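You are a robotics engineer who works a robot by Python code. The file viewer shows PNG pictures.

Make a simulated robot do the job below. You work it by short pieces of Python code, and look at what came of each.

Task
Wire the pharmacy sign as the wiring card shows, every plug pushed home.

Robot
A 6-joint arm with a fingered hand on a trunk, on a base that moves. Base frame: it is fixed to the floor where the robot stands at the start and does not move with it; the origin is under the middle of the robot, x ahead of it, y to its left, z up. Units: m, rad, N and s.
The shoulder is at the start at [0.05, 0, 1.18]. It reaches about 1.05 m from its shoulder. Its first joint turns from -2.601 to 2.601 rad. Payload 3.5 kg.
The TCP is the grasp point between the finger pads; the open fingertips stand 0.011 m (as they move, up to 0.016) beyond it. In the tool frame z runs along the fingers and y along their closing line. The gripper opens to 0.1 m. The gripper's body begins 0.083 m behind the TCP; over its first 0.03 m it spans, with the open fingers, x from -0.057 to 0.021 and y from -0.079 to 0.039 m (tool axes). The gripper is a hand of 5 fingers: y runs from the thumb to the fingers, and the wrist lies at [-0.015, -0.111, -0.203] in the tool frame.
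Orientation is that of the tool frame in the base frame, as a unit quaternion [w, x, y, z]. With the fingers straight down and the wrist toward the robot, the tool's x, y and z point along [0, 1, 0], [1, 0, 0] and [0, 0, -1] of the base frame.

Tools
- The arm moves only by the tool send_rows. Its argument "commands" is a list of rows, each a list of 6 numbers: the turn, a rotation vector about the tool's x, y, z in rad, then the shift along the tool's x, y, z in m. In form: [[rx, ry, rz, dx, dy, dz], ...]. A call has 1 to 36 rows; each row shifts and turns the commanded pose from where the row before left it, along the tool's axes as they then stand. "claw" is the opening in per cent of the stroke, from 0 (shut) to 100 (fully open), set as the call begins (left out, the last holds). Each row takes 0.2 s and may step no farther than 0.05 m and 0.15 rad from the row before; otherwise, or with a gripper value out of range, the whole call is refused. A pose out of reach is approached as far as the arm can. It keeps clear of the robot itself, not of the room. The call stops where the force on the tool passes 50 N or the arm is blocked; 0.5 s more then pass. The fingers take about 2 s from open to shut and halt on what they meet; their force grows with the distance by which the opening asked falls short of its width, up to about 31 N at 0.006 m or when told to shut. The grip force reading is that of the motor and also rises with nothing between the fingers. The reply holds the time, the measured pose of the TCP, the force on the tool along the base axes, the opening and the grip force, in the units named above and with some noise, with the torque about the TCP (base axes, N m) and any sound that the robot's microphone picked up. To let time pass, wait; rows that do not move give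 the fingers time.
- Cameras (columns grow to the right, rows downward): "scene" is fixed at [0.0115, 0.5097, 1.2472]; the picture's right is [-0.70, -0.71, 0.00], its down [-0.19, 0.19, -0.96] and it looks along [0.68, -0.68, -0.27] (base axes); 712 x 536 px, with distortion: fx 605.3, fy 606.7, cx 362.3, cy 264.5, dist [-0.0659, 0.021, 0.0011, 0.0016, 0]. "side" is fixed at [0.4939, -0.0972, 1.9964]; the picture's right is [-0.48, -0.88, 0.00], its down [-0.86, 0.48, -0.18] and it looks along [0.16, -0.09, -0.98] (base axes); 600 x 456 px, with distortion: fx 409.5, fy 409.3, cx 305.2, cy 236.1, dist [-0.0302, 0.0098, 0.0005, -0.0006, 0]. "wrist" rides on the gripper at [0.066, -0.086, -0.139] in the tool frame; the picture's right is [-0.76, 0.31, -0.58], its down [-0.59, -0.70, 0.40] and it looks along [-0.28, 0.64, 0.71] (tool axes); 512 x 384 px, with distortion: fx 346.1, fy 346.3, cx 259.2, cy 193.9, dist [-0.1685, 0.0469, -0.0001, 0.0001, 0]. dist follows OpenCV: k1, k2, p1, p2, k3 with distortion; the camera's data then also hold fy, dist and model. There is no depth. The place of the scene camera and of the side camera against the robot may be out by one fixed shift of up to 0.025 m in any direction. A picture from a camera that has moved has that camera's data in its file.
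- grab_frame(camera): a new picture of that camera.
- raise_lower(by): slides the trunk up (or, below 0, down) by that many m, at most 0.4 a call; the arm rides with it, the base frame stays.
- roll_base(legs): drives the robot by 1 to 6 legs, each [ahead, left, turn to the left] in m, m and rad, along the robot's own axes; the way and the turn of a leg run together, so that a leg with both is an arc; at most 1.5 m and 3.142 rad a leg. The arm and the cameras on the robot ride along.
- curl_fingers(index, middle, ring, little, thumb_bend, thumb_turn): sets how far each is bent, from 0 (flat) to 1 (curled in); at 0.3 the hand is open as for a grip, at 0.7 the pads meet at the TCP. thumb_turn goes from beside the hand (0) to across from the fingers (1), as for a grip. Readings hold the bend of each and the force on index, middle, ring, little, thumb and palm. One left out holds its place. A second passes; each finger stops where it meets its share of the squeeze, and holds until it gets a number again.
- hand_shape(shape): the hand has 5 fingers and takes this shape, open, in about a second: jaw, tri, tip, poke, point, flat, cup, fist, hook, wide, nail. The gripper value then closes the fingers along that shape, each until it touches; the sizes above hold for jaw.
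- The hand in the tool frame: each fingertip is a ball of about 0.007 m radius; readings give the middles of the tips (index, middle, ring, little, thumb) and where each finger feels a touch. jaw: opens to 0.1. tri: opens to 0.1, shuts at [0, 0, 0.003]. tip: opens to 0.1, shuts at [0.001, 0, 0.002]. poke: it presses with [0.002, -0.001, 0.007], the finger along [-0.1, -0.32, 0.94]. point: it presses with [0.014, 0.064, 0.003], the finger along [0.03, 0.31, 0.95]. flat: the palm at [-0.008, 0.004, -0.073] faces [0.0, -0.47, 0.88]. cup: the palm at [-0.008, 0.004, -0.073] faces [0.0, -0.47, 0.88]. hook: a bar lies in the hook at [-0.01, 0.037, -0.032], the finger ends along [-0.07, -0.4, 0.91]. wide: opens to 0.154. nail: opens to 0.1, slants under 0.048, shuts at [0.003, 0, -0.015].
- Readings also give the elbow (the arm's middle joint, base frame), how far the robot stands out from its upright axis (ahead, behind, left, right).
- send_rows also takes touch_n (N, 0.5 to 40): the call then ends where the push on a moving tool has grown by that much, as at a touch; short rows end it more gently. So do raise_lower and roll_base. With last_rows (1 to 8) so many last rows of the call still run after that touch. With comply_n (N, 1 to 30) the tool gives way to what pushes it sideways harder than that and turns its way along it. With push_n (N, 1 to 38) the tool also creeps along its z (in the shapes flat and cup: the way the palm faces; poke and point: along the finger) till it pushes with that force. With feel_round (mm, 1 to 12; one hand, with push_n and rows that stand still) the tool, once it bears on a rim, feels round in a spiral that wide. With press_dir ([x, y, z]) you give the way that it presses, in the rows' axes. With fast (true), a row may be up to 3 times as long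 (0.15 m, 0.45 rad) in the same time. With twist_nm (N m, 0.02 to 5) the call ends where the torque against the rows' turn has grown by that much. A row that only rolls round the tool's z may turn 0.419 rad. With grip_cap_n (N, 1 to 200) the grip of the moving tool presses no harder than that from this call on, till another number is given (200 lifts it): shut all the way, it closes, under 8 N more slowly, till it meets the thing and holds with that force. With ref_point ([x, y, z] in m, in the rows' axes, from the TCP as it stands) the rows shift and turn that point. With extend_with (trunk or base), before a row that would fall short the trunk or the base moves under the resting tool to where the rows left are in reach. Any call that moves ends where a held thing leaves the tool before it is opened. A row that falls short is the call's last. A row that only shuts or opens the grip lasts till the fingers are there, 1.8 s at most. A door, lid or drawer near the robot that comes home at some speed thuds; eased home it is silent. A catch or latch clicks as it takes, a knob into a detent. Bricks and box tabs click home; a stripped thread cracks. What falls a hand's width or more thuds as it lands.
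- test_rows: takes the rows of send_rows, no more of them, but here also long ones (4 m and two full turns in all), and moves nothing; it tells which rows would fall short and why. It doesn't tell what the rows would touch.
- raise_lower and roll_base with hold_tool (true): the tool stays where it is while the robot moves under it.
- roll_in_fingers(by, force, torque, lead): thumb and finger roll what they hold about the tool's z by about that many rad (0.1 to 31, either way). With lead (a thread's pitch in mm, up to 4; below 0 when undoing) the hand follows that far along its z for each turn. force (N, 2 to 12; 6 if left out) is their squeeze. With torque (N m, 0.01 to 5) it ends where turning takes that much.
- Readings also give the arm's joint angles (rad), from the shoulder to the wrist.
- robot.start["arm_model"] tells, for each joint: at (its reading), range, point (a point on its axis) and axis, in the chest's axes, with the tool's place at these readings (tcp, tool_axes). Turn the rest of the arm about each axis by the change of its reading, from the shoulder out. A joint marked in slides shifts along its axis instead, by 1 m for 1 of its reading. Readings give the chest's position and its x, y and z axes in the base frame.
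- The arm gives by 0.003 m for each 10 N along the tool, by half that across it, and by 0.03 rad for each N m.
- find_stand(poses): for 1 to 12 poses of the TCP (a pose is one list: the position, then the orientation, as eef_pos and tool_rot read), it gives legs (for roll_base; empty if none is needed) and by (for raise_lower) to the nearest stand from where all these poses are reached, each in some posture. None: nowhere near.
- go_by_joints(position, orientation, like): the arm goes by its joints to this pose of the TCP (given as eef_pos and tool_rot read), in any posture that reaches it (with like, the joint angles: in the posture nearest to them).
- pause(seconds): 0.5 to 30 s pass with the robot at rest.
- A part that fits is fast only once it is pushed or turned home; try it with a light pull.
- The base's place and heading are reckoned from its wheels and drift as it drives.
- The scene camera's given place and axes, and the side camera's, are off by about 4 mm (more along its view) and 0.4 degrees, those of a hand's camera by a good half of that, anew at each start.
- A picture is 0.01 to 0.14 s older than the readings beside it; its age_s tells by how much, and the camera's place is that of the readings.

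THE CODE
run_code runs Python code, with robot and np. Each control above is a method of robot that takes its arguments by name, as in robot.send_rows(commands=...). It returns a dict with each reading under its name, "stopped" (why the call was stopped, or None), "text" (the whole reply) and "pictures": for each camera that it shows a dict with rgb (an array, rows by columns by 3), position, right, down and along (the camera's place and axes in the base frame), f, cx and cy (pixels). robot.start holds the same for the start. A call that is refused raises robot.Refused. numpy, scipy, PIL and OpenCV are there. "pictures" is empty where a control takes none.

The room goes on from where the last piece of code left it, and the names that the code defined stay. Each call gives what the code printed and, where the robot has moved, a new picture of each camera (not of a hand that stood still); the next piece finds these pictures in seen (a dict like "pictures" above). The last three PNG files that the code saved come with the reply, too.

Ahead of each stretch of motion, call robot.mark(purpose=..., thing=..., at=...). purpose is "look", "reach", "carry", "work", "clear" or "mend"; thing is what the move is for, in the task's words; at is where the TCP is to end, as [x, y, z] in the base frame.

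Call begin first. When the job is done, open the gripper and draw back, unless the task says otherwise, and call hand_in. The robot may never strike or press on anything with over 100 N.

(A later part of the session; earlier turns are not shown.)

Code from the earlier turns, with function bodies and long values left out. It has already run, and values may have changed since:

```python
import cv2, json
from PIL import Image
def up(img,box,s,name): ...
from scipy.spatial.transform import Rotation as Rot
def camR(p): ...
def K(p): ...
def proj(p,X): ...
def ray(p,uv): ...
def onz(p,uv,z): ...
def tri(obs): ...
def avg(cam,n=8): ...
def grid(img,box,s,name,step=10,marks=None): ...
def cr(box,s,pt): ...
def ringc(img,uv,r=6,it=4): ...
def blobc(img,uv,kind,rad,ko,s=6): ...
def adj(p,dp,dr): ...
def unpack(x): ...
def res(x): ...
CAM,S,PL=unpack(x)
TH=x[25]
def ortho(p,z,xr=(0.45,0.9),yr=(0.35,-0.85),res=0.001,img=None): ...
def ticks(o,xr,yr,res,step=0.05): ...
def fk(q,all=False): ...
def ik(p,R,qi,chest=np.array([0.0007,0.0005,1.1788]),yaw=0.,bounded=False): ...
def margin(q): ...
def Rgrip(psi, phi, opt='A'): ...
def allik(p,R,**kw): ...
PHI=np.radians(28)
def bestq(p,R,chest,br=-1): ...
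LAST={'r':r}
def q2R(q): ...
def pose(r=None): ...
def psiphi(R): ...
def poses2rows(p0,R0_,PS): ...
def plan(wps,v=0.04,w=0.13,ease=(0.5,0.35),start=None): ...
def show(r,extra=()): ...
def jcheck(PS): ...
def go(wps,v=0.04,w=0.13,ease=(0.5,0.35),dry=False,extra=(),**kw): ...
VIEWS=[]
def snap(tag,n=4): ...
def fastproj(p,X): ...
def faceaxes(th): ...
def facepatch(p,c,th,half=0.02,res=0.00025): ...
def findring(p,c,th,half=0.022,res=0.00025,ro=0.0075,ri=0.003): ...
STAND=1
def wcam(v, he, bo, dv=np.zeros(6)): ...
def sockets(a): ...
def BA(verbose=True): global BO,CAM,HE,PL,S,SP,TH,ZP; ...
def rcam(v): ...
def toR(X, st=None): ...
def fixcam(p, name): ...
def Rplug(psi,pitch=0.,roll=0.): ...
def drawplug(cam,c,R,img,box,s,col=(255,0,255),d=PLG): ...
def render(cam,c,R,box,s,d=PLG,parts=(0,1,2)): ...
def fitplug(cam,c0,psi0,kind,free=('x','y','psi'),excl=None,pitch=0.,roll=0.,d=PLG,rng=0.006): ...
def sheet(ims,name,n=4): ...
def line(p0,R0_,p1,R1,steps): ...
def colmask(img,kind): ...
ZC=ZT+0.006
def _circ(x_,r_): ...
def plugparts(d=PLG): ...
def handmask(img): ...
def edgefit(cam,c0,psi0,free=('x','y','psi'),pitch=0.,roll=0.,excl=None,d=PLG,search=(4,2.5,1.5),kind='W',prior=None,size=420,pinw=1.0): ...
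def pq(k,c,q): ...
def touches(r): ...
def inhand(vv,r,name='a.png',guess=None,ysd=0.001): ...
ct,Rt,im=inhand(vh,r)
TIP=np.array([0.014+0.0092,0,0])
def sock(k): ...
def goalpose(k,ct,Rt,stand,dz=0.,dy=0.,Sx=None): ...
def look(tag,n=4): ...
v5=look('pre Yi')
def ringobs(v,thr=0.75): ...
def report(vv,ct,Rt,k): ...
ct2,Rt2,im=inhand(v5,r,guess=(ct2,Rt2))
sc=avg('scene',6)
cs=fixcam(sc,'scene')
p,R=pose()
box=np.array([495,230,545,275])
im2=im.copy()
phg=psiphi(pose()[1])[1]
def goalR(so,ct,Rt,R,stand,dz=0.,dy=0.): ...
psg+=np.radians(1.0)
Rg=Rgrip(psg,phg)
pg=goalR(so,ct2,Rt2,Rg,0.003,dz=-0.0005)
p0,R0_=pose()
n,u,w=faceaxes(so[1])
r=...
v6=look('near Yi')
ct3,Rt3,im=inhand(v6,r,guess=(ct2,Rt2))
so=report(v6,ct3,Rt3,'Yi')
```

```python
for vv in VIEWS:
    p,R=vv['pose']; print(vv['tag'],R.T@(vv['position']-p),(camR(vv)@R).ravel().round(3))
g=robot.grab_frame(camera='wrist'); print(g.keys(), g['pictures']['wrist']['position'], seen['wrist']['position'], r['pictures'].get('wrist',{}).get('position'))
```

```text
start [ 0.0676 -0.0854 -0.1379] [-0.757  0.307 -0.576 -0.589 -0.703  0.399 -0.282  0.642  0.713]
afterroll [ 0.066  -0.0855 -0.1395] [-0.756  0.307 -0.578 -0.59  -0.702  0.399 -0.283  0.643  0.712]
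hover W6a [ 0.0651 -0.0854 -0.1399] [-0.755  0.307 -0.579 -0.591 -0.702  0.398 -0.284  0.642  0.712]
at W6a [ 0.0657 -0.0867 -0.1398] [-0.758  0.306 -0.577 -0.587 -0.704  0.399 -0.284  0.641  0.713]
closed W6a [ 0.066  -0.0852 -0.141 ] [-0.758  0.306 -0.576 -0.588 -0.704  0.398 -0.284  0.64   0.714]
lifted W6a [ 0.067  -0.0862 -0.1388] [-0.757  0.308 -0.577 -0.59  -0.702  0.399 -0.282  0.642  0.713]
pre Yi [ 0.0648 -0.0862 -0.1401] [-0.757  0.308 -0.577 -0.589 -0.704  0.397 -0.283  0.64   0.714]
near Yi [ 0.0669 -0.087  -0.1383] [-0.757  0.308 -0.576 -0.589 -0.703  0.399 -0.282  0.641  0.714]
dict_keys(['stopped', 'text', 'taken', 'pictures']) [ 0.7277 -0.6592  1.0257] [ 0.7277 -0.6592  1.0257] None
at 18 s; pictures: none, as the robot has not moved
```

```python
MP=np.array([0.066,-0.086,-0.1392]); MR=np.mean([camR(vv)@vv['pose'][1] for vv in VIEWS],0); u_,s_,vt_=np.linalg.svd(MR); MR=u_@vt_
def fuse(vv):
    if vv.get('fused'): return vv
    p,R=vv['pose']; Rc=camR(vv).T@MR; Rf=Rc@Rot.from_rotvec(0.35*Rot.from_matrix(Rc.T@R).as_rotvec()).as_matrix()
    pf=(p+vv['position']-Rc@MP)/2; vv['pose']=(pf,Rf); vv['position']=pf+Rf@MP; vv['right'],vv['down'],vv['along']=MR@Rf.T; vv['fused']=True; return vv
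for vv in VIEWS: fuse(vv)
def look(tag,n=4):
    vv=fuse(snap(tag,n)); vv['stand']=STAND; ringobs(vv); return vv
BA(False); print(HE,SP)
ct3,Rt3,im=inhand(v6,r,guess=(ct2,Rt2)); so=report(v6,ct3,Rt3,'Yi')
p0,R0_=pose(); n,u,w=faceaxes(so[1]); pstart=v6['pose'][0]
robot.mark(purpose='work',thing='plug of a white lead',at=[float(a) for a in p0+n*0.013])
r=show(robot.send_rows(commands=poses2rows(p0,R0_,[(p0+n*d,R0_) for d in np.arange(0.001,0.0151,0.001)]),touch_n=5),('fingertips','finger forces','touch','torque'))
v7=look('push Yi'); print((v7['pose'][0]-pstart)*1000)
grid(v7['rgb'],(170,200,290,300),8,'b.png')
```

```text
[-0.0005  0.0008  0.0012  0.0012  0.001  -0.0015] [ 0.7964 -0.063   0.8635 -0.0394  0.0979  0.04   -0.3133 -0.2686 -0.2089 -0.1671 -0.1255 -0.0657]
held [ 0.7422 -0.7462  0.8645] psi -2.9 pitch -2.5 roll 7.3 [28.0, 12.0, 9.2, 2.7, 2.6] 57 0.06
{'x': 0.15, 'y': 0.57, 'z': 0.97, 'psi': 1.64, 'pitch': 2.75, 'roll': 3.33} rel yaw -5.6 pinch in plug [-2.6 -0.3  4.5]
socket seen - model [ 0.7 -0.   0. ]
tip - socket: ahead -3.6 left 0.3 up -0.1 mm; axis yaw -0.6 pitch -2.5
t 20.8 stop stopped in row 11: the force on the tool changed by as much as was asked; the commanded pose now lies on the row's line, as far along as the tool got p [ 0.7447 -0.7452  0.8711] psi 2.7 phi 27.9 F [-2.1, -0.7, 0.5] gap 0.0101 grip 30.8
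    torque: [0.0, -0.05, -0.09]
    finger forces: [28.2, 0.0, 0.0, 0.1, 27.0, 0.0]
    fingertips: [[0.0018, 0.0128, 0.0035], [-0.0071, -0.0165, -0.0491], [-0.0225, -0.0188, -0.0557], [-0.0321, -0.0168, -0.0633], [0.0009, -0.0065, 0.0014]]
    touch: [[0.0014, 0.0095, 0.0033], -, -, -, [0.0015, -0.0025, 0.0023]]
    joints allow a turn about the tool's z of: [0.873, -0.349]
    stopped in row 11: the force on the tool changed by as much as was asked; the commanded pose now lies on the row's line, as far along as the tool got
[ 7.1277 -0.4726 -0.1993]
at 21 s; pictures: scene, wrist, side, a.png, b.png
```

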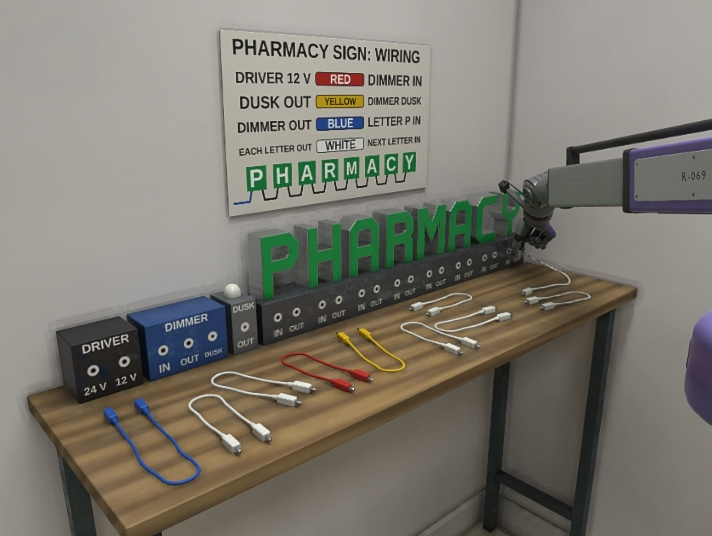

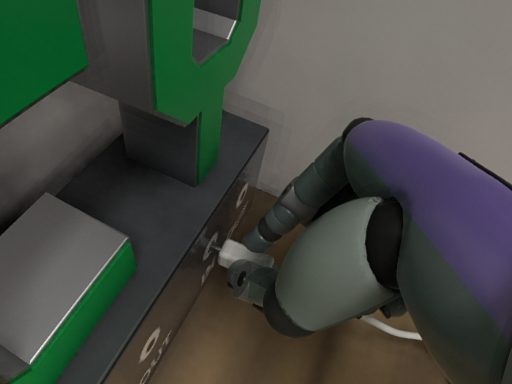

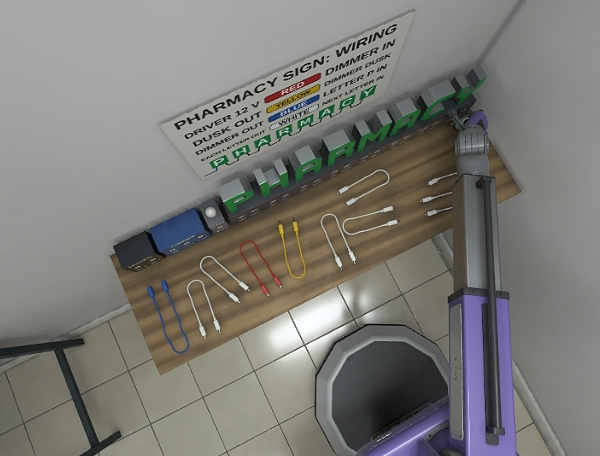

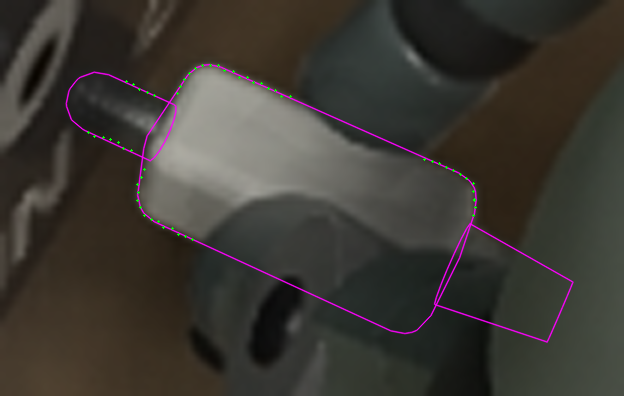

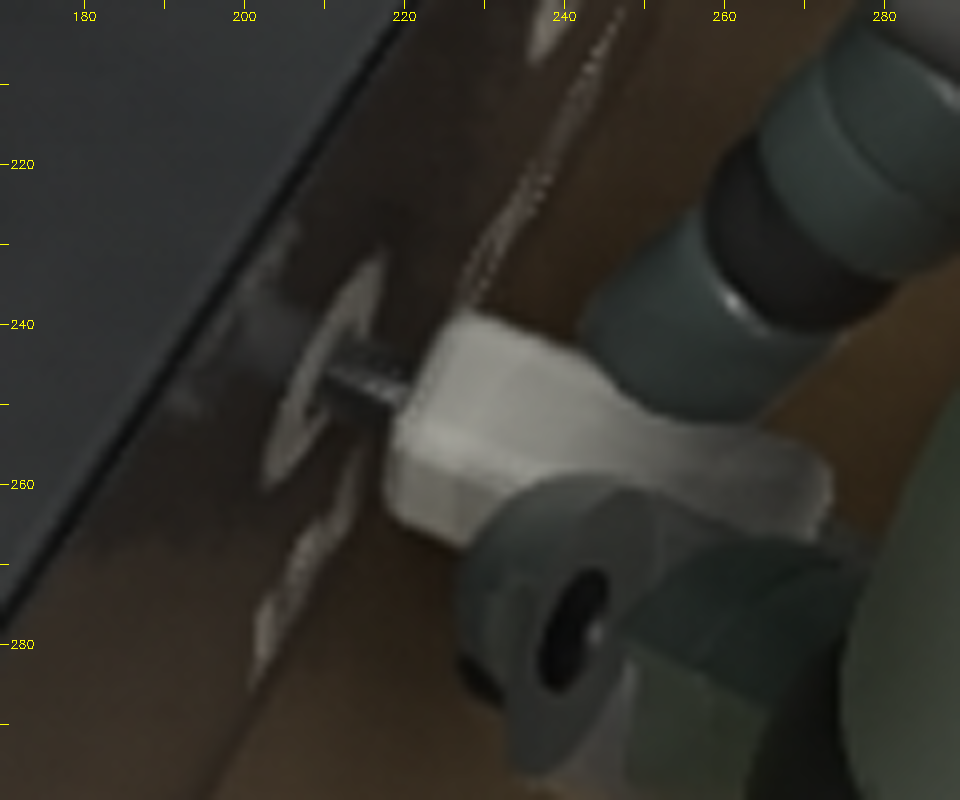

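```python
p0,R0_=pose()
robot.mark(purpose='work',thing='plug of a white lead',at=[float(a) for a in p0+n*0.007])
r=show(robot.send_rows(commands=poses2rows(p0,R0_,[(p0+n*d,R0_) for d in np.arange(0.001,0.0121,0.001)]),touch_n=16),('fingertips','finger forces','touch','torque'))
v8=look('push2 Yi'); print((v8['pose'][0]-pstart)*1000)
grid(v8['rgb'],(170,200,290,300),8,'b.png')
```

```text
t 23.9 stop stopped in row 12: the force on the tool changed by as much as was asked; the commanded pose now lies on the row's line, as far along as the tool got p [ 0.7468 -0.7463  0.8729] psi 2.2 phi 27.4 F [-7.5, -0.1, 1.7] gap 0.0078 grip 30.7
    torque: [-0.01, 0.03, -0.08]
    finger forces: [27.9, 0.0, 0.1, 0.0, 28.2, 0.0]
    fingertips: [[0.0018, 0.0128, 0.0035], [-0.0071, -0.0165, -0.0491], [-0.0225, -0.0188, -0.0557], [-0.0321, -0.0168, -0.0633], [-0.0009, -0.0062, 0.0019]]
    touch: [[0.0009, 0.01, 0.0037], -, -, -, [-0.0013, -0.0016, 0.0011]]
    joints allow a turn about the tool's z of: [0.873, -0.349]
    stopped in row 12: the force on the tool changed by as much as was asked; the commanded pose now lies on the row's line, as far along as the tool got
[ 9.8189 -1.8086  1.3812]
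at 24 s; pictures: scene, wrist, side, b.png
```

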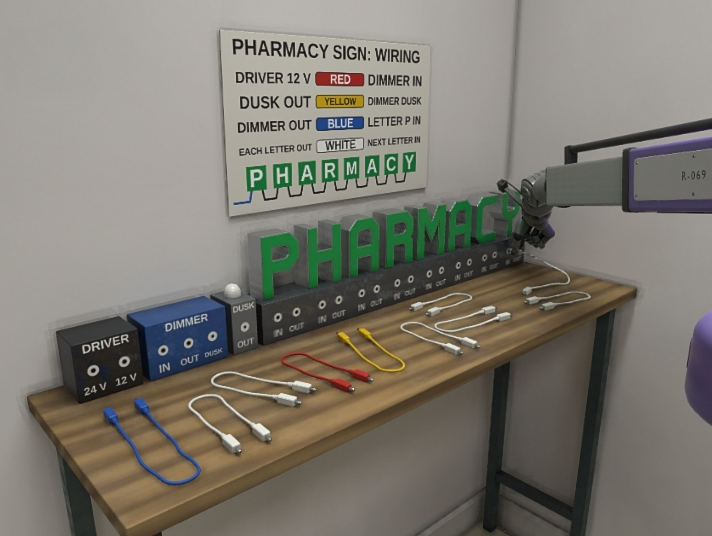

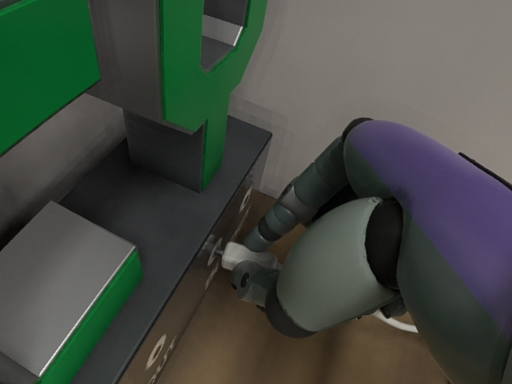

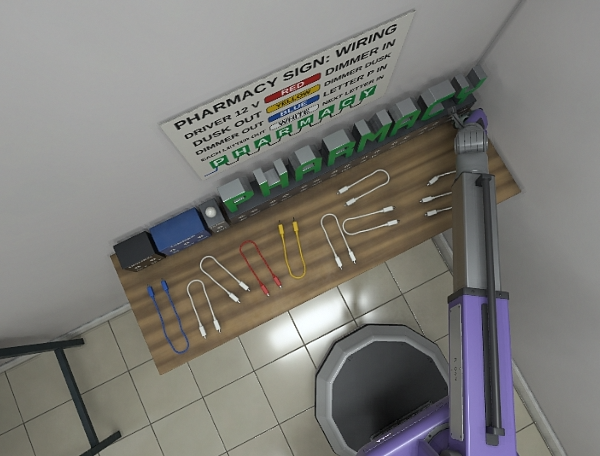

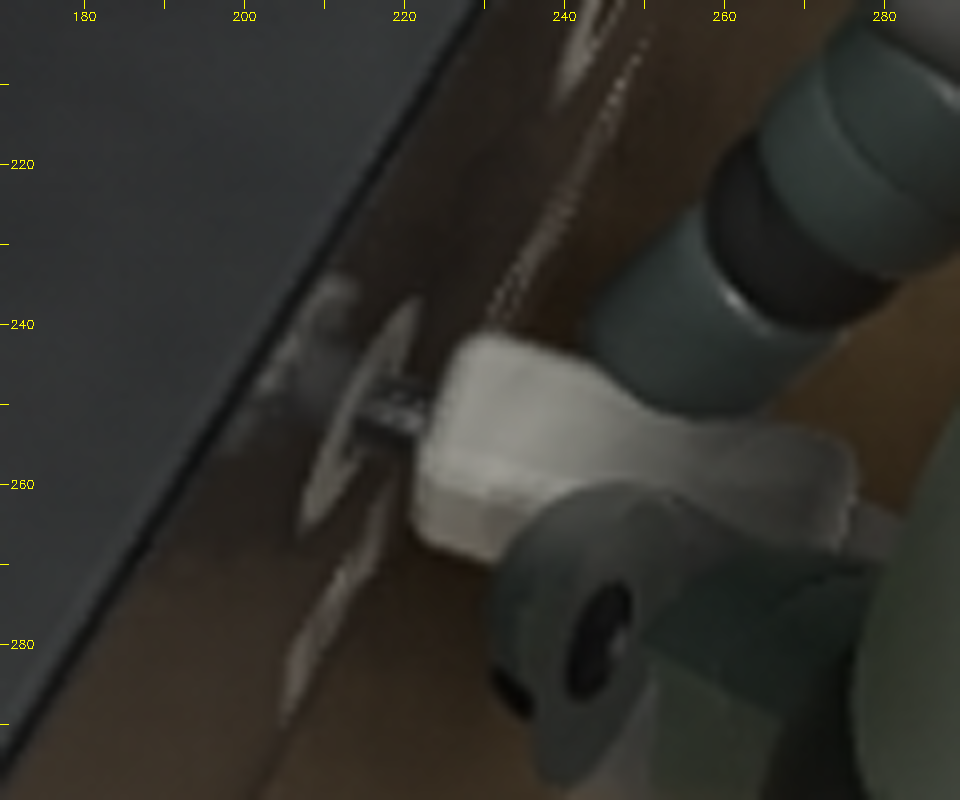

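```python
ims=[]
for vv in (v7,v8):
    print(vv['rings'])
    cam=rcam(vv); p,R=vv['pose']; s,th=sock('Yi'); ex=handmask(vv['rgb'])
    if 'Yi' in vv['rings']: s=onz(cam,vv['rings']['Yi'],s[2])[0]
    for a0 in (0.0,0.12):
        c,q,im=edgefit(cam,s-n*0.020,th+a0,free=('x','y','psi'),excl=ex,search=(5,3),pinw=0.0)
        c,q,im=edgefit(cam,c,q['psi'],free=('x','y','z','psi','pitch','roll'),excl=ex,search=(3,2,1.5),pinw=0.0,prior=lambda c,R,q:np.array([(c[2]+R[2,0]*0.02-s[2])/0.001,q['roll']/0.2]))
        pq('in',c,q); d=c+q['R']@TIP-s; print(' tip',(np.array([d@n,-d@u,d[2]])*1000).round(1),'yaw',np.degrees(q['psi']-th).round(1)); ims.append(im)
sheet(ims,'a.png',2)
sc=avg('scene',8); box=np.array([495,230,575,300]); grid(sc['rgb'],box,14,'b.png')
```

```text
{'Co': array([149.8522, 344.3673]), 'Yi': array([210.162 , 246.0538]), 'Yo': array([241.9659, 194.8228])}
in [ 0.7484 -0.7466  0.8652] psi -2.4 pitch -4.4 roll 3.9 [28.0, 12.0, 9.2, 2.7, 2.6] 44 0.05
 tip [ 2.9 -0.3 -0.1] yaw -0.1
in [ 0.7485 -0.7468  0.865 ] psi -1.9 pitch -3.7 roll 3.3 [28.0, 12.0, 9.2, 2.7, 2.6] 44 0.07
 tip [ 3.  -0.2 -0.1] yaw 0.5
{'Co': array([156.0894, 351.2526]), 'Yi': array([214.4628, 251.4958])}
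in [ 0.7494 -0.7493  0.8652] psi 3.4 pitch -4.9 roll 2.4 [28.0, 12.0, 9.2, 2.7, 2.6] 42 0.08
 tip [ 4.4 -0.2 -0.3] yaw 5.7
in [ 0.7494 -0.7496  0.8648] psi 4.5 pitch -3.6 roll 1.9 [28.0, 12.0, 9.2, 2.7, 2.6] 42 0.08
 tip [ 4.4  0.  -0.2] yaw 6.8
at 24 s; pictures: a.png, b.png
```

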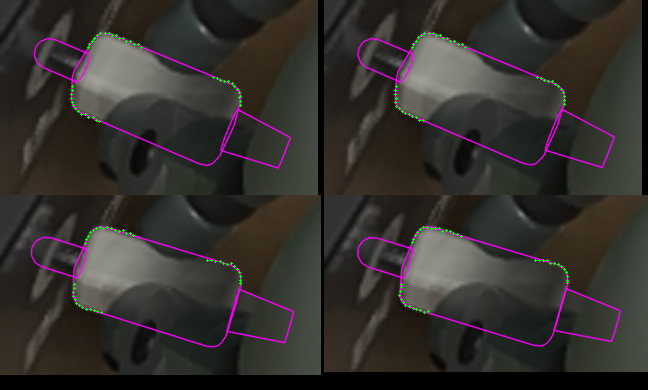

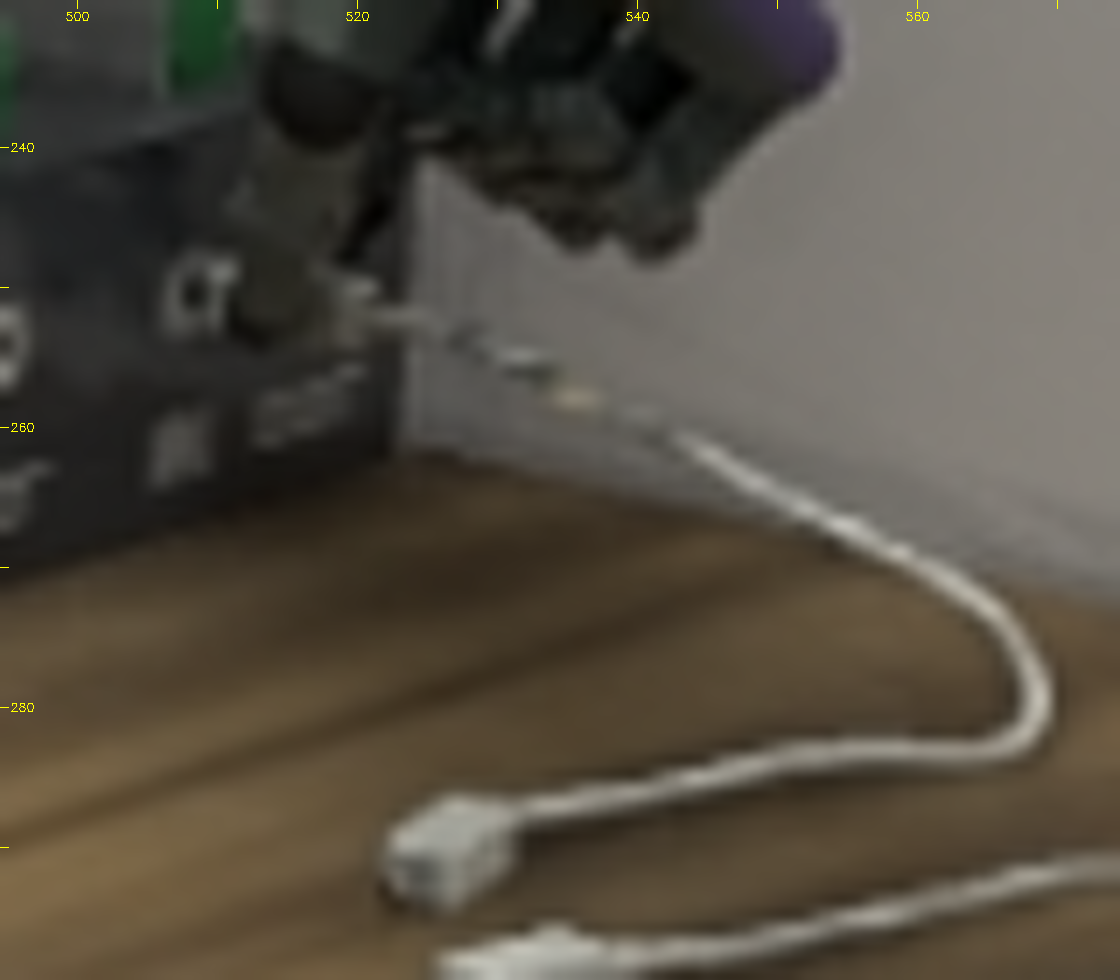

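```python
p0,R0_=pose(); lat=-u*0.003+w*-0.0018
PS=[(p0+lat*f,R0_) for f in (0.35,0.7,1.0)]+[(p0+lat*(1+0.06*i)+n*0.001*i,R0_) for i in range(1,10)]
robot.mark(purpose='work',thing='plug of a white lead',at=[float(a) for a in p0+lat+n*0.005])
r=show(robot.send_rows(commands=poses2rows(p0,R0_,PS),touch_n=14),('fingertips','finger forces','touch','torque'))
v9=look('push3 Yi'); print((v9['pose'][0]-pstart)*1000)
grid(v9['rgb'],(170,200,290,300),8,'b.png')
def seat(vv,k,name='a.png',kind='W',d0=0.016):
    cam=rcam(vv); s,th=sock(k); ex=handmask(vv['rgb']); n,u,w=faceaxes(th); best=None
    if k in vv['rings']: s=onz(cam,vv['rings'][k],s[2])[0]
    for dd in (d0-0.002,d0+0.002):
        c,q,im=edgefit(cam,s-n*dd,th,free=('x','y','psi'),excl=ex,search=(5,3),pinw=0.0,kind=kind)
        c,q,im=edgefit(cam,c,q['psi'],free=('x','y','z','psi','pitch','roll'),excl=ex,search=(3,2,1.5),pinw=0.0,kind=kind,size=600,prior=lambda c,R,q:np.array([(c[2]+R[2,0]*0.02-s[2])/0.001,q['roll']/0.2]))
        if best is None or q['n']/(q['err']+.15)>best[1]['n']/(best[1]['err']+.15): best=c,q,im
    c,q,im=best; d=c+q['R']@TIP-s; print('ring seen' if k in vv['rings'] else 'ring not seen',' tip in/left/up',(np.array([d@n,-d@u,d[2]])*1000).round(1),'yaw %.1f pitch %.1f'%(np.degrees(q['psi']-th),np.degrees(q['pitch'])),q['n'])
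    if name: Image.fromarray(im).save(name)
    return c,q
c,q=seat(v9,'Yi')
```

```text
t 26.6 stop None p [ 0.7512 -0.7448  0.8713] psi 2.0 phi 27.7 F [-18.1, -3.2, 3.1] gap 0.0115 grip 31.1
    torque: [-0.05, 0.01, -0.25]
    finger forces: [28.8, 0.0, 0.1, 0.1, 27.2, 0.0]
    fingertips: [[-0.0002, 0.0155, 0.0037], [-0.0071, -0.0165, -0.0491], [-0.0225, -0.0188, -0.0557], [-0.0321, -0.0168, -0.0633], [-0.0049, -0.003, 0.0007]]
    touch: [[0.0003, 0.0132, 0.0024], -, -, -, [-0.0049, 0.0007, -0.0003]]
    joints allow a turn about the tool's z of: [0.873, -0.524]
[13.8514  0.0769 -0.7484]
ring not seen  tip in/left/up [ 4.6  0.  -0. ] yaw 8.5 pitch -1.1 44
at 27 s; pictures: scene, wrist, side, b.png, a.png
```

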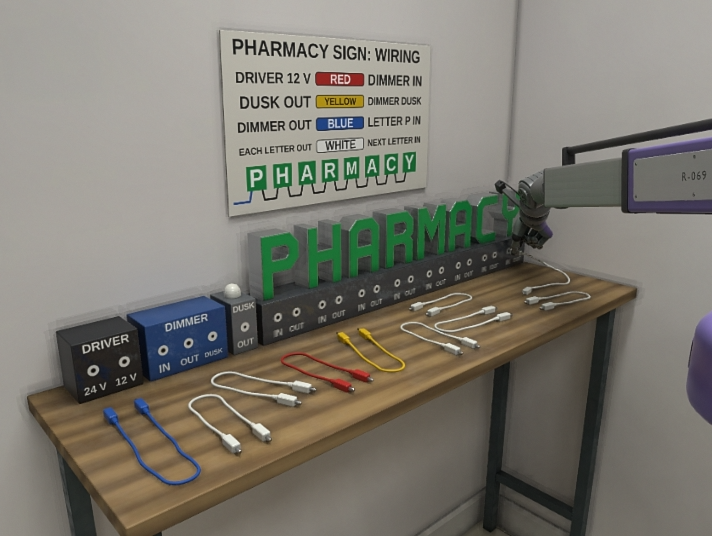

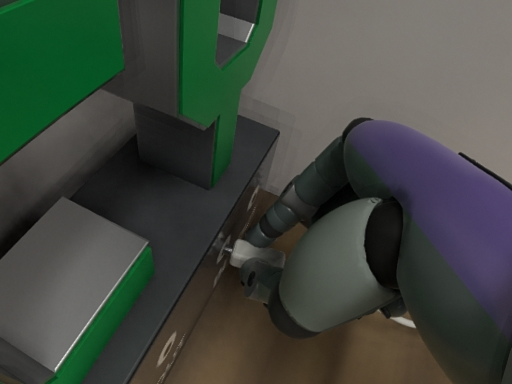

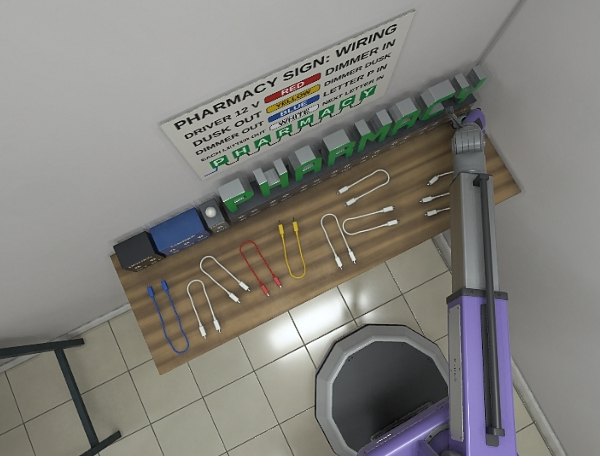

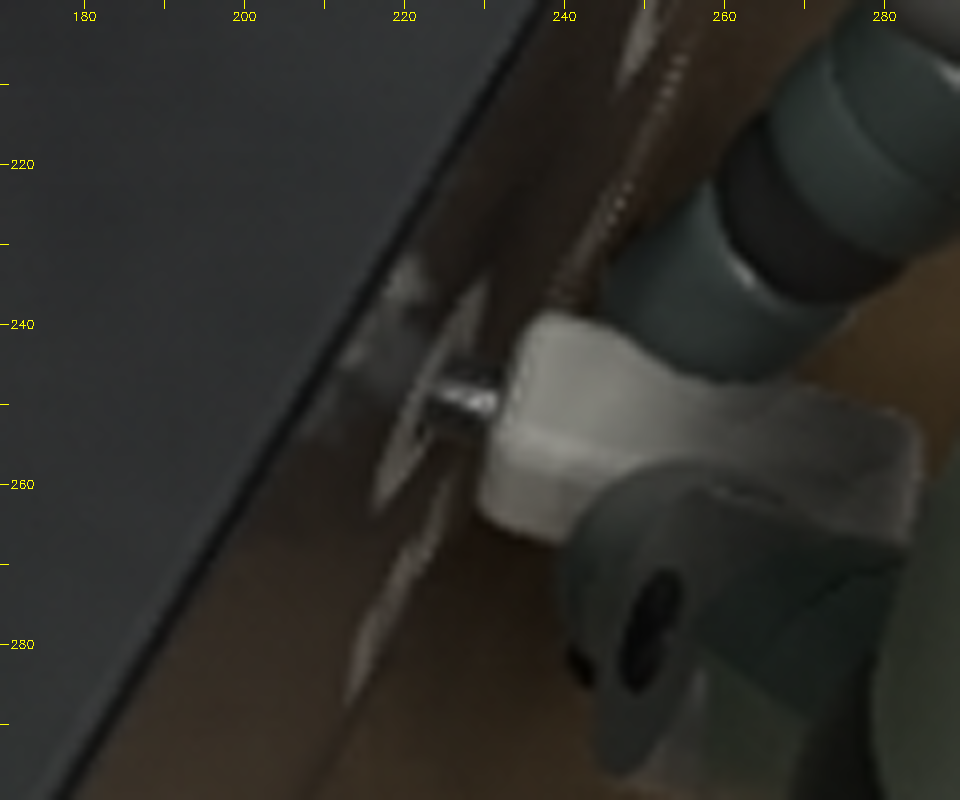

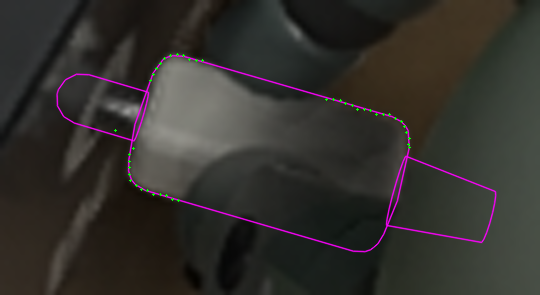

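```python
def wrench(r,k,tp=None):
    s,th=sock(k); n,u,w=faceaxes(th); p=np.array(r['eef_pos']) if tp is None else tp
    F=np.array(r.get('mean force',r['ft_force'])); M=np.array(r['torque'])-np.cross(s-p,F); B=np.array([n,-u,w])
    print('on tool: F(n,left,up)',(B@F).round(1),'M at mouth',(B@M).round(3)); return B@F,B@M
wrench(r,'Yi')
def swing(p0,R0_,piv,rv,shift,nrows):
    PS=[]
    for f in np.arange(1,nrows+1)/nrows:
        D=Rot.from_rotvec(np.array(rv)*f).as_matrix(); PS.append((piv+D@(p0-piv)+shift*f,D@R0_))
    return PS
p0,R0_=pose(); s=sock('Yi')[0]
PS=swing(p0,R0_,s,w*np.radians(-9)+u*np.radians(2),-n*0.001,6)
robot.mark(purpose='work',thing='plug of a white lead',at=[float(a) for a in PS[-1][0]])
r=show(robot.send_rows(commands=poses2rows(p0,R0_,PS)+[[0]*6]*2),('fingertips','finger forces','touch','torque')); wrench(r,'Yi')
v10=look('push4 Yi'); print((v10['pose'][0]-pstart)*1000)
grid(v10['rgb'],(170,200,290,300),8,'b.png'); c,q=seat(v10,'Yi')
```

```text
on tool: F(n,left,up) [-18.   -3.9   3.1] M at mouth [-0.012 -0.079 -0.14 ]
t 28.4 stop None p [ 0.755  -0.7407  0.8683] psi -6.5 phi 29.9 F [-7.0, -4.0, 1.9] gap 0.012 grip 31.0
    mean force: [-8.12, -3.63, 2.58]
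    torque: [-0.06, 0.02, -0.12]
    finger forces: [28.7, 0.1, 0.0, 0.0, 24.6, 0.0]
    fingertips: [[-0.0002, 0.0173, 0.0044], [-0.0088, -0.0154, -0.0486], [-0.0225, -0.0188, -0.0557], [-0.0321, -0.0168, -0.0633], [-0.0053, -0.0007, -0.001]]
    touch: [[0.0, 0.0142, 0.0031], -, -, -, [-0.0042, 0.0031, -0.0005]]
    joints allow a turn about the tool's z of: [0.873, -0.524]
on tool: F(n,left,up) [-8.  -4.   2.6] M at mouth [-0.025  0.014 -0.014]
[18.6087  4.4216 -2.9352]
ring not seen  tip in/left/up [7.  0.7 0.2] yaw 2.3 pitch 2.2 38
at 28 s; pictures: scene, wrist, side, b.png, a.png
```

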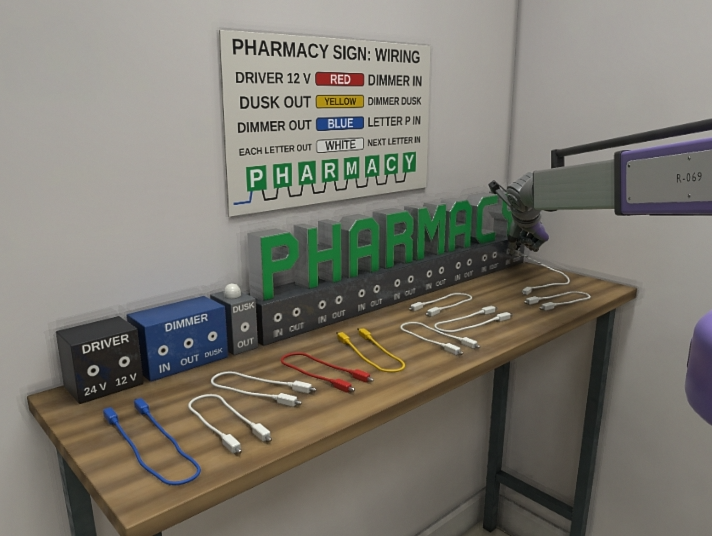

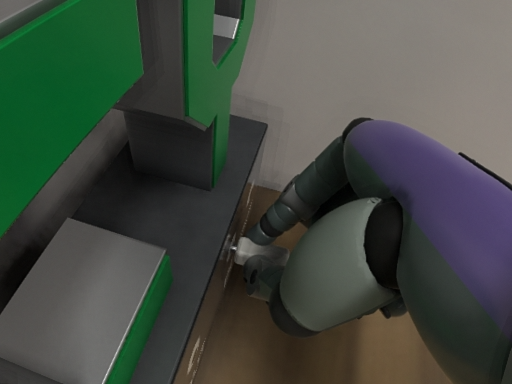

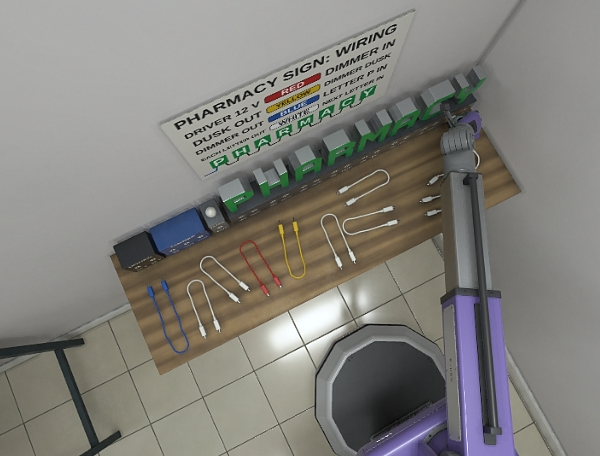

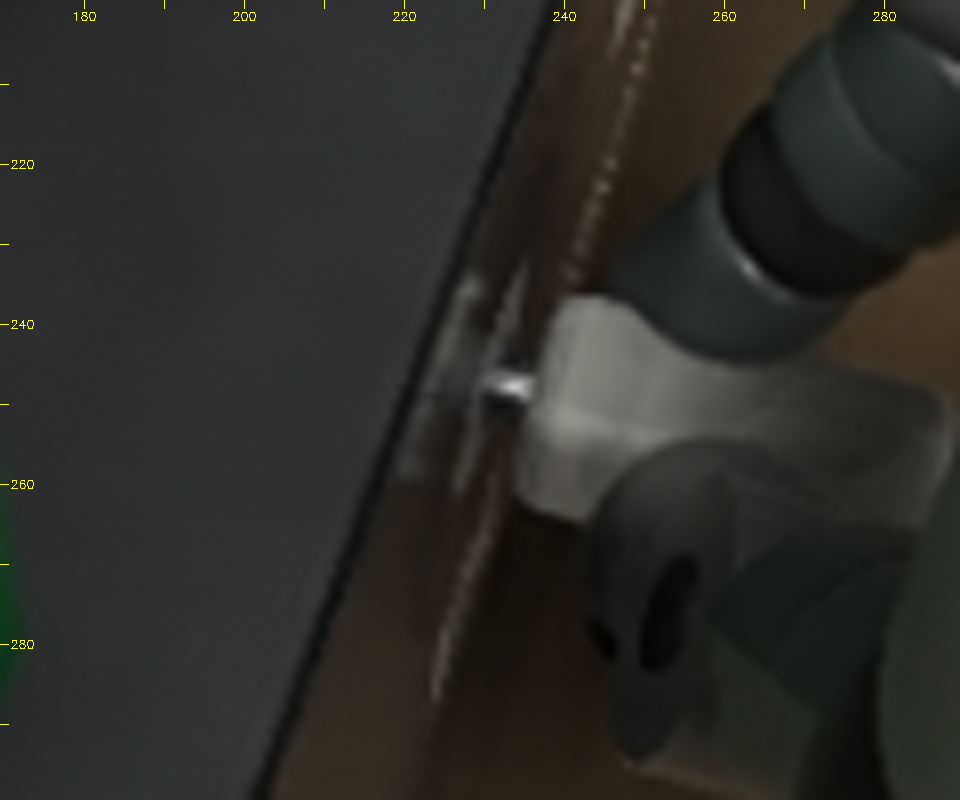

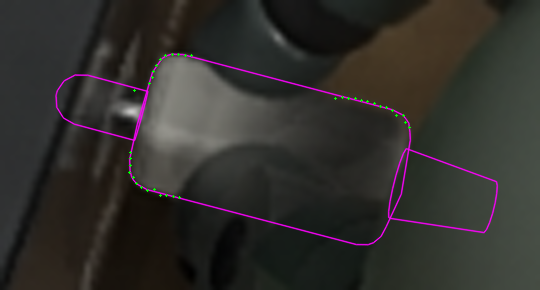

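```python
p0,R0_=pose()
PS=swing(p0,R0_,s,w*np.radians(-3),n*0.008,8)
robot.mark(purpose='work',thing='plug of a white lead',at=[float(a) for a in p0+n*0.003])
r=show(robot.send_rows(commands=poses2rows(p0,R0_,PS),touch_n=13),('fingertips','finger forces','touch','torque')); wrench(r,'Yi')
v11=look('push5 Yi'); print((v11['pose'][0]-pstart)*1000)
grid(v11['rgb'],(180,200,300,300),8,'b.png'); c,q=seat(v11,'Yi')
```

```text
t 30.4 stop None p [ 0.7619 -0.738   0.8701] psi -9.5 phi 29.5 F [-11.8, -1.6, 1.9] gap 0.0119 grip 30.7
    torque: [-0.01, 0.06, -0.17]
    finger forces: [27.5, 0.0, 0.0, 0.0, 25.3, 0.0]
    fingertips: [[0.0003, 0.0164, 0.0022], [-0.0088, -0.0154, -0.0486], [-0.0225, -0.0188, -0.0557], [-0.0321, -0.0168, -0.0633], [-0.0061, -0.0004, -0.0009]]
    touch: [[-0.0002, 0.0152, 0.0019], -, -, -, [-0.0052, 0.0043, -0.0007]]
    joints allow a turn about the tool's z of: [0.698, -0.698]
    heard: snap
on tool: F(n,left,up) [-11.7  -2.1   1.9] M at mouth [ 0.019 -0.005 -0.044]
[24.5644  5.8718 -0.9757]
ring not seen  tip in/left/up [9.  0.7 0. ] yaw 3.7 pitch -0.5 39
at 30 s; pictures: scene, wrist, side, b.png, a.png
```

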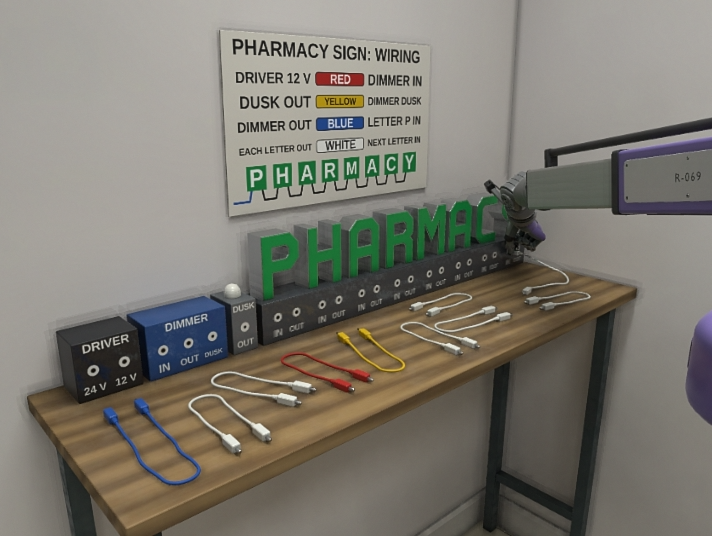

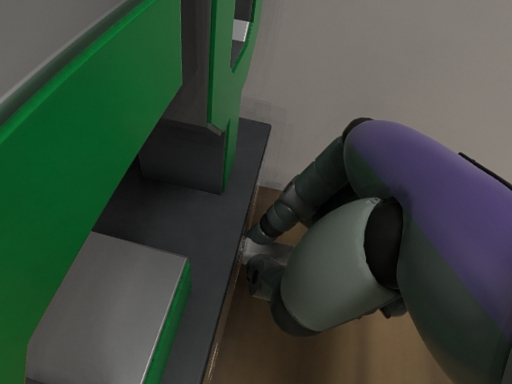

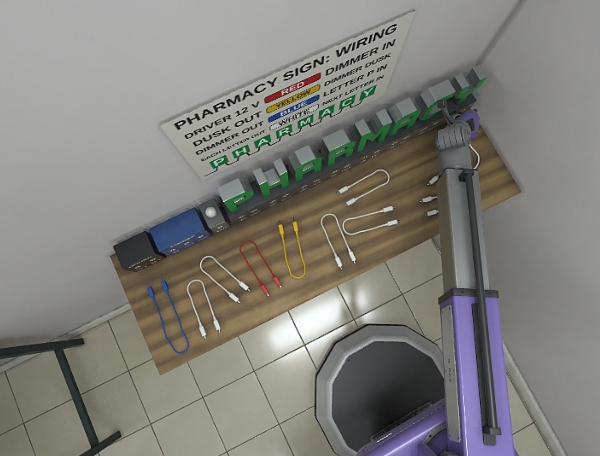

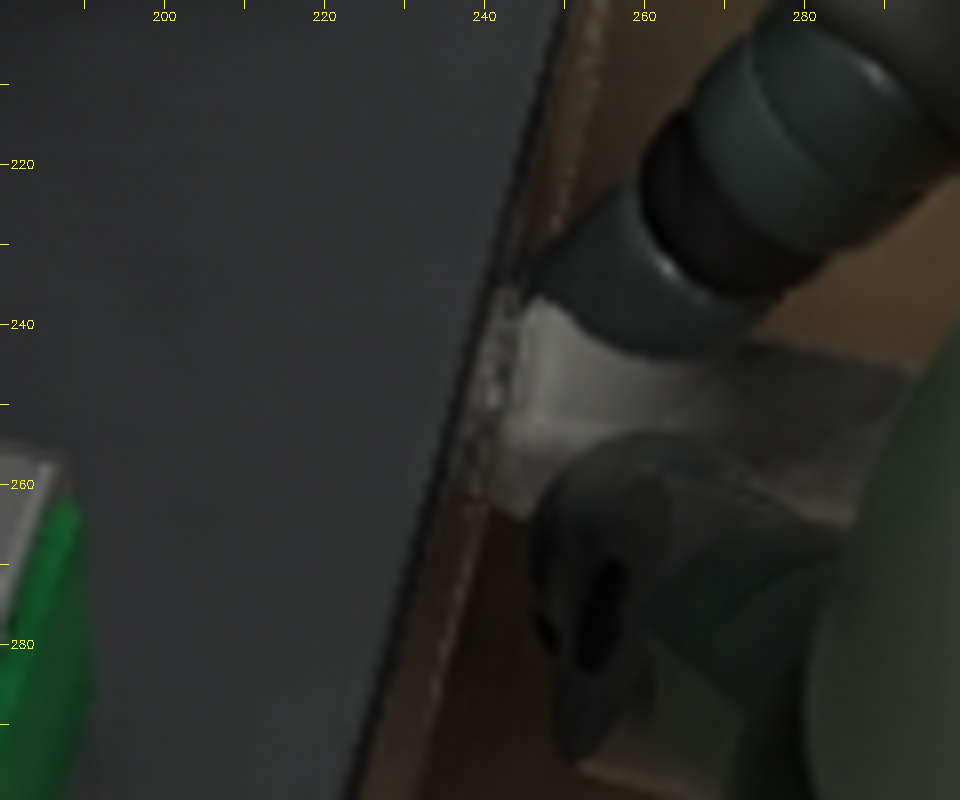

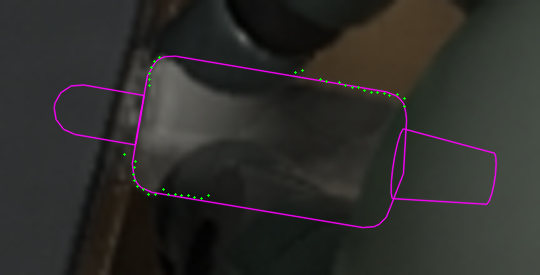

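```python
BA(False); print(HE,SP,BO)
def fixed(n=6): return fixcam(avg('scene',n),'scene'),fixcam(avg('side',n),'side')
def tops(cs,cd,xr,yr,res=0.0005,name='a.png',z=None,extra=()):
    z=z or ZC; ims=[ticks(ortho(c_,z,xr,yr,res),xr,yr,res,0.02 if res<0.0004 else 0.05) for c_ in (cd,cs)+tuple(extra) if c_ is not None]
    Image.fromarray(np.hstack(ims) if ims[0].shape[1]<760 else np.vstack(ims)).save(name)
cs,cd=fixed(); tops(cs,cd,(0.5,0.8),(-0.5,-0.83))
```

```text
[-0.0005  0.0007  0.0011  0.0011  0.0011 -0.0015] [ 0.7964 -0.063   0.8636 -0.0395  0.0979  0.04   -0.3133 -0.2686 -0.2089 -0.1671 -0.1255 -0.0656] [[0.     0.     0.    ]
 [0.0005 0.0003 0.0011]]
at 30 s; pictures: a.png
```

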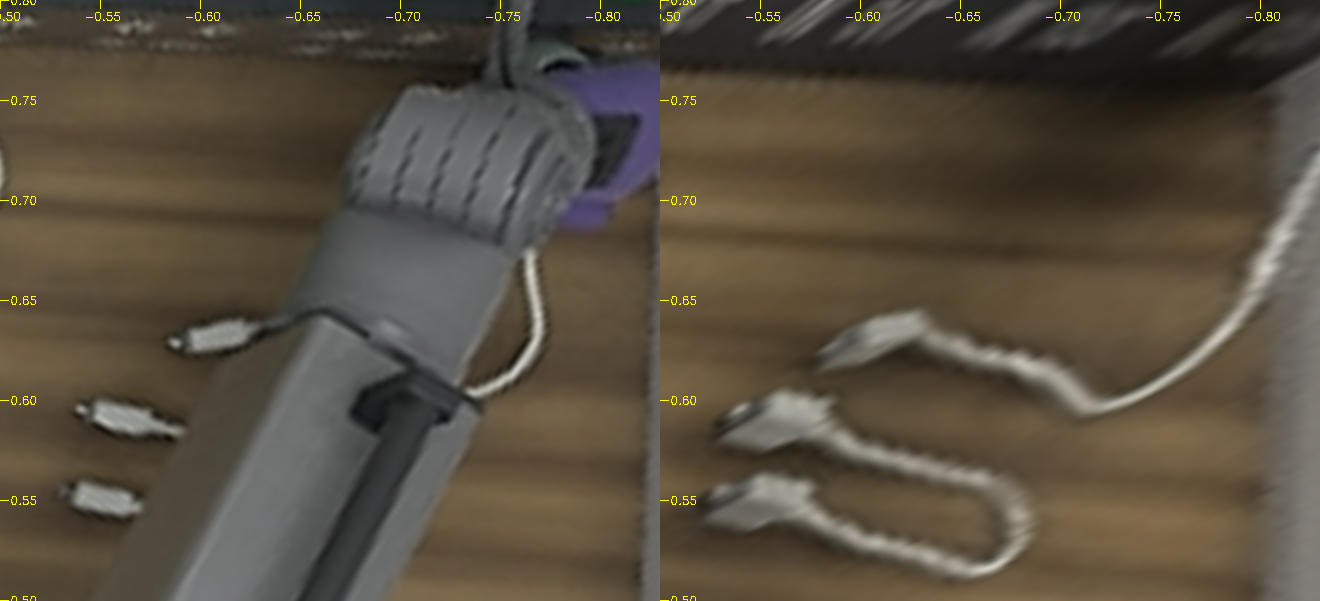

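```python
def hoverpose(c,psi,phi=PHI,back=0.028,left=0.006,upz=0.042):
    a=np.array([np.cos(psi),np.sin(psi),0]); l=np.array([-a[1],a[0],0])
    return [*(np.r_[c[:2],0.8325]-a*(back+0.006)+l*left+[0,0,upz]),psi,phi]
def release_rows(k,F,claw=28):
    s,th=sock(k); n,u,w=faceaxes(th); p0,R0_=pose(); ft=np.array(LAST['r']['fingertips'])
    side=R0_[:,1]*((ft[0,1]+ft[4,1])/2+0.001); back=-n*max(0.002,0.0004*F)
    return [(p0+back*0.8+side*0.2,R0_),(p0+back+side*0.7,R0_),(p0+back*1.1+side,R0_),(p0+back*1.3+side+w*0.002,R0_),(p0+back+side+w*0.012-n*0.008,R0_)]
def release_go(k,wps,claw=27,v=0.04,**kw):
    F=abs(LAST['r']['ft_force'][0]); PS=release_rows(k,F); p0,R0_=pose()
    rows2,PS2=plan(wps,v=v,start=PS[-1]); jc=jcheck(PS+PS2); print(len(PS+PS2),'rows',jc); assert jc[0][0]>0
    return poses2rows(p0,R0_,PS),rows2
cb=np.array([0.632,-0.608,ZC]); psb=np.radians(100); hp=hoverpose(cb,psb)
rows1,rows2=release_go('Yi',[[0.715,-0.73,0.92,0.15,PHI],[0.64,-0.665,0.92,np.radians(85),PHI],hp])
robot.mark(purpose='clear',thing='plug of a white lead',at=[float(a) for a in pose()[0]+[-0.012,0,0.012]])
r=show(robot.send_rows(commands=rows1,claw=28),('fingertips','finger forces','torque'))
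vr=look('released Yi'); c,q=seat(vr,'Yi',d0=0.014)
grid(vr['rgb'],(150,190,310,320),6,'b.png')
```

```text
21 rows ((np.float64(0.32), 2, array([ 0.632, -0.643,  0.874])), array([ 0.83,  1.39,  0.  ,  0.27,  0.8 , -1.44, -0.97]), np.float64(0.26))
t 31.9 stop None p [ 0.7533 -0.7468  0.8787] psi -9.2 phi 29.8 F [0.3, 0.7, 0.0] gap 0.0319 grip 0.0
    torque: [-0.01, 0.04, 0.02]
    finger forces: [0.1, 0.0, 0.1, 0.0, 0.0, 0.0]
    fingertips: [[0.0005, 0.0252, 0.0044], [-0.008, -0.013, -0.0373], [-0.0228, -0.0191, -0.0438], [-0.0331, -0.0165, -0.0529], [0.0001, -0.0226, 0.0032]]
    joints allow a turn about the tool's z of: [0.873, -0.698]
ring not seen  tip in/left/up [9.2 0.1 0.3] yaw 4.2 pitch 5.0 92
at 32 s; pictures: scene, wrist, side, a.png, b.png
```

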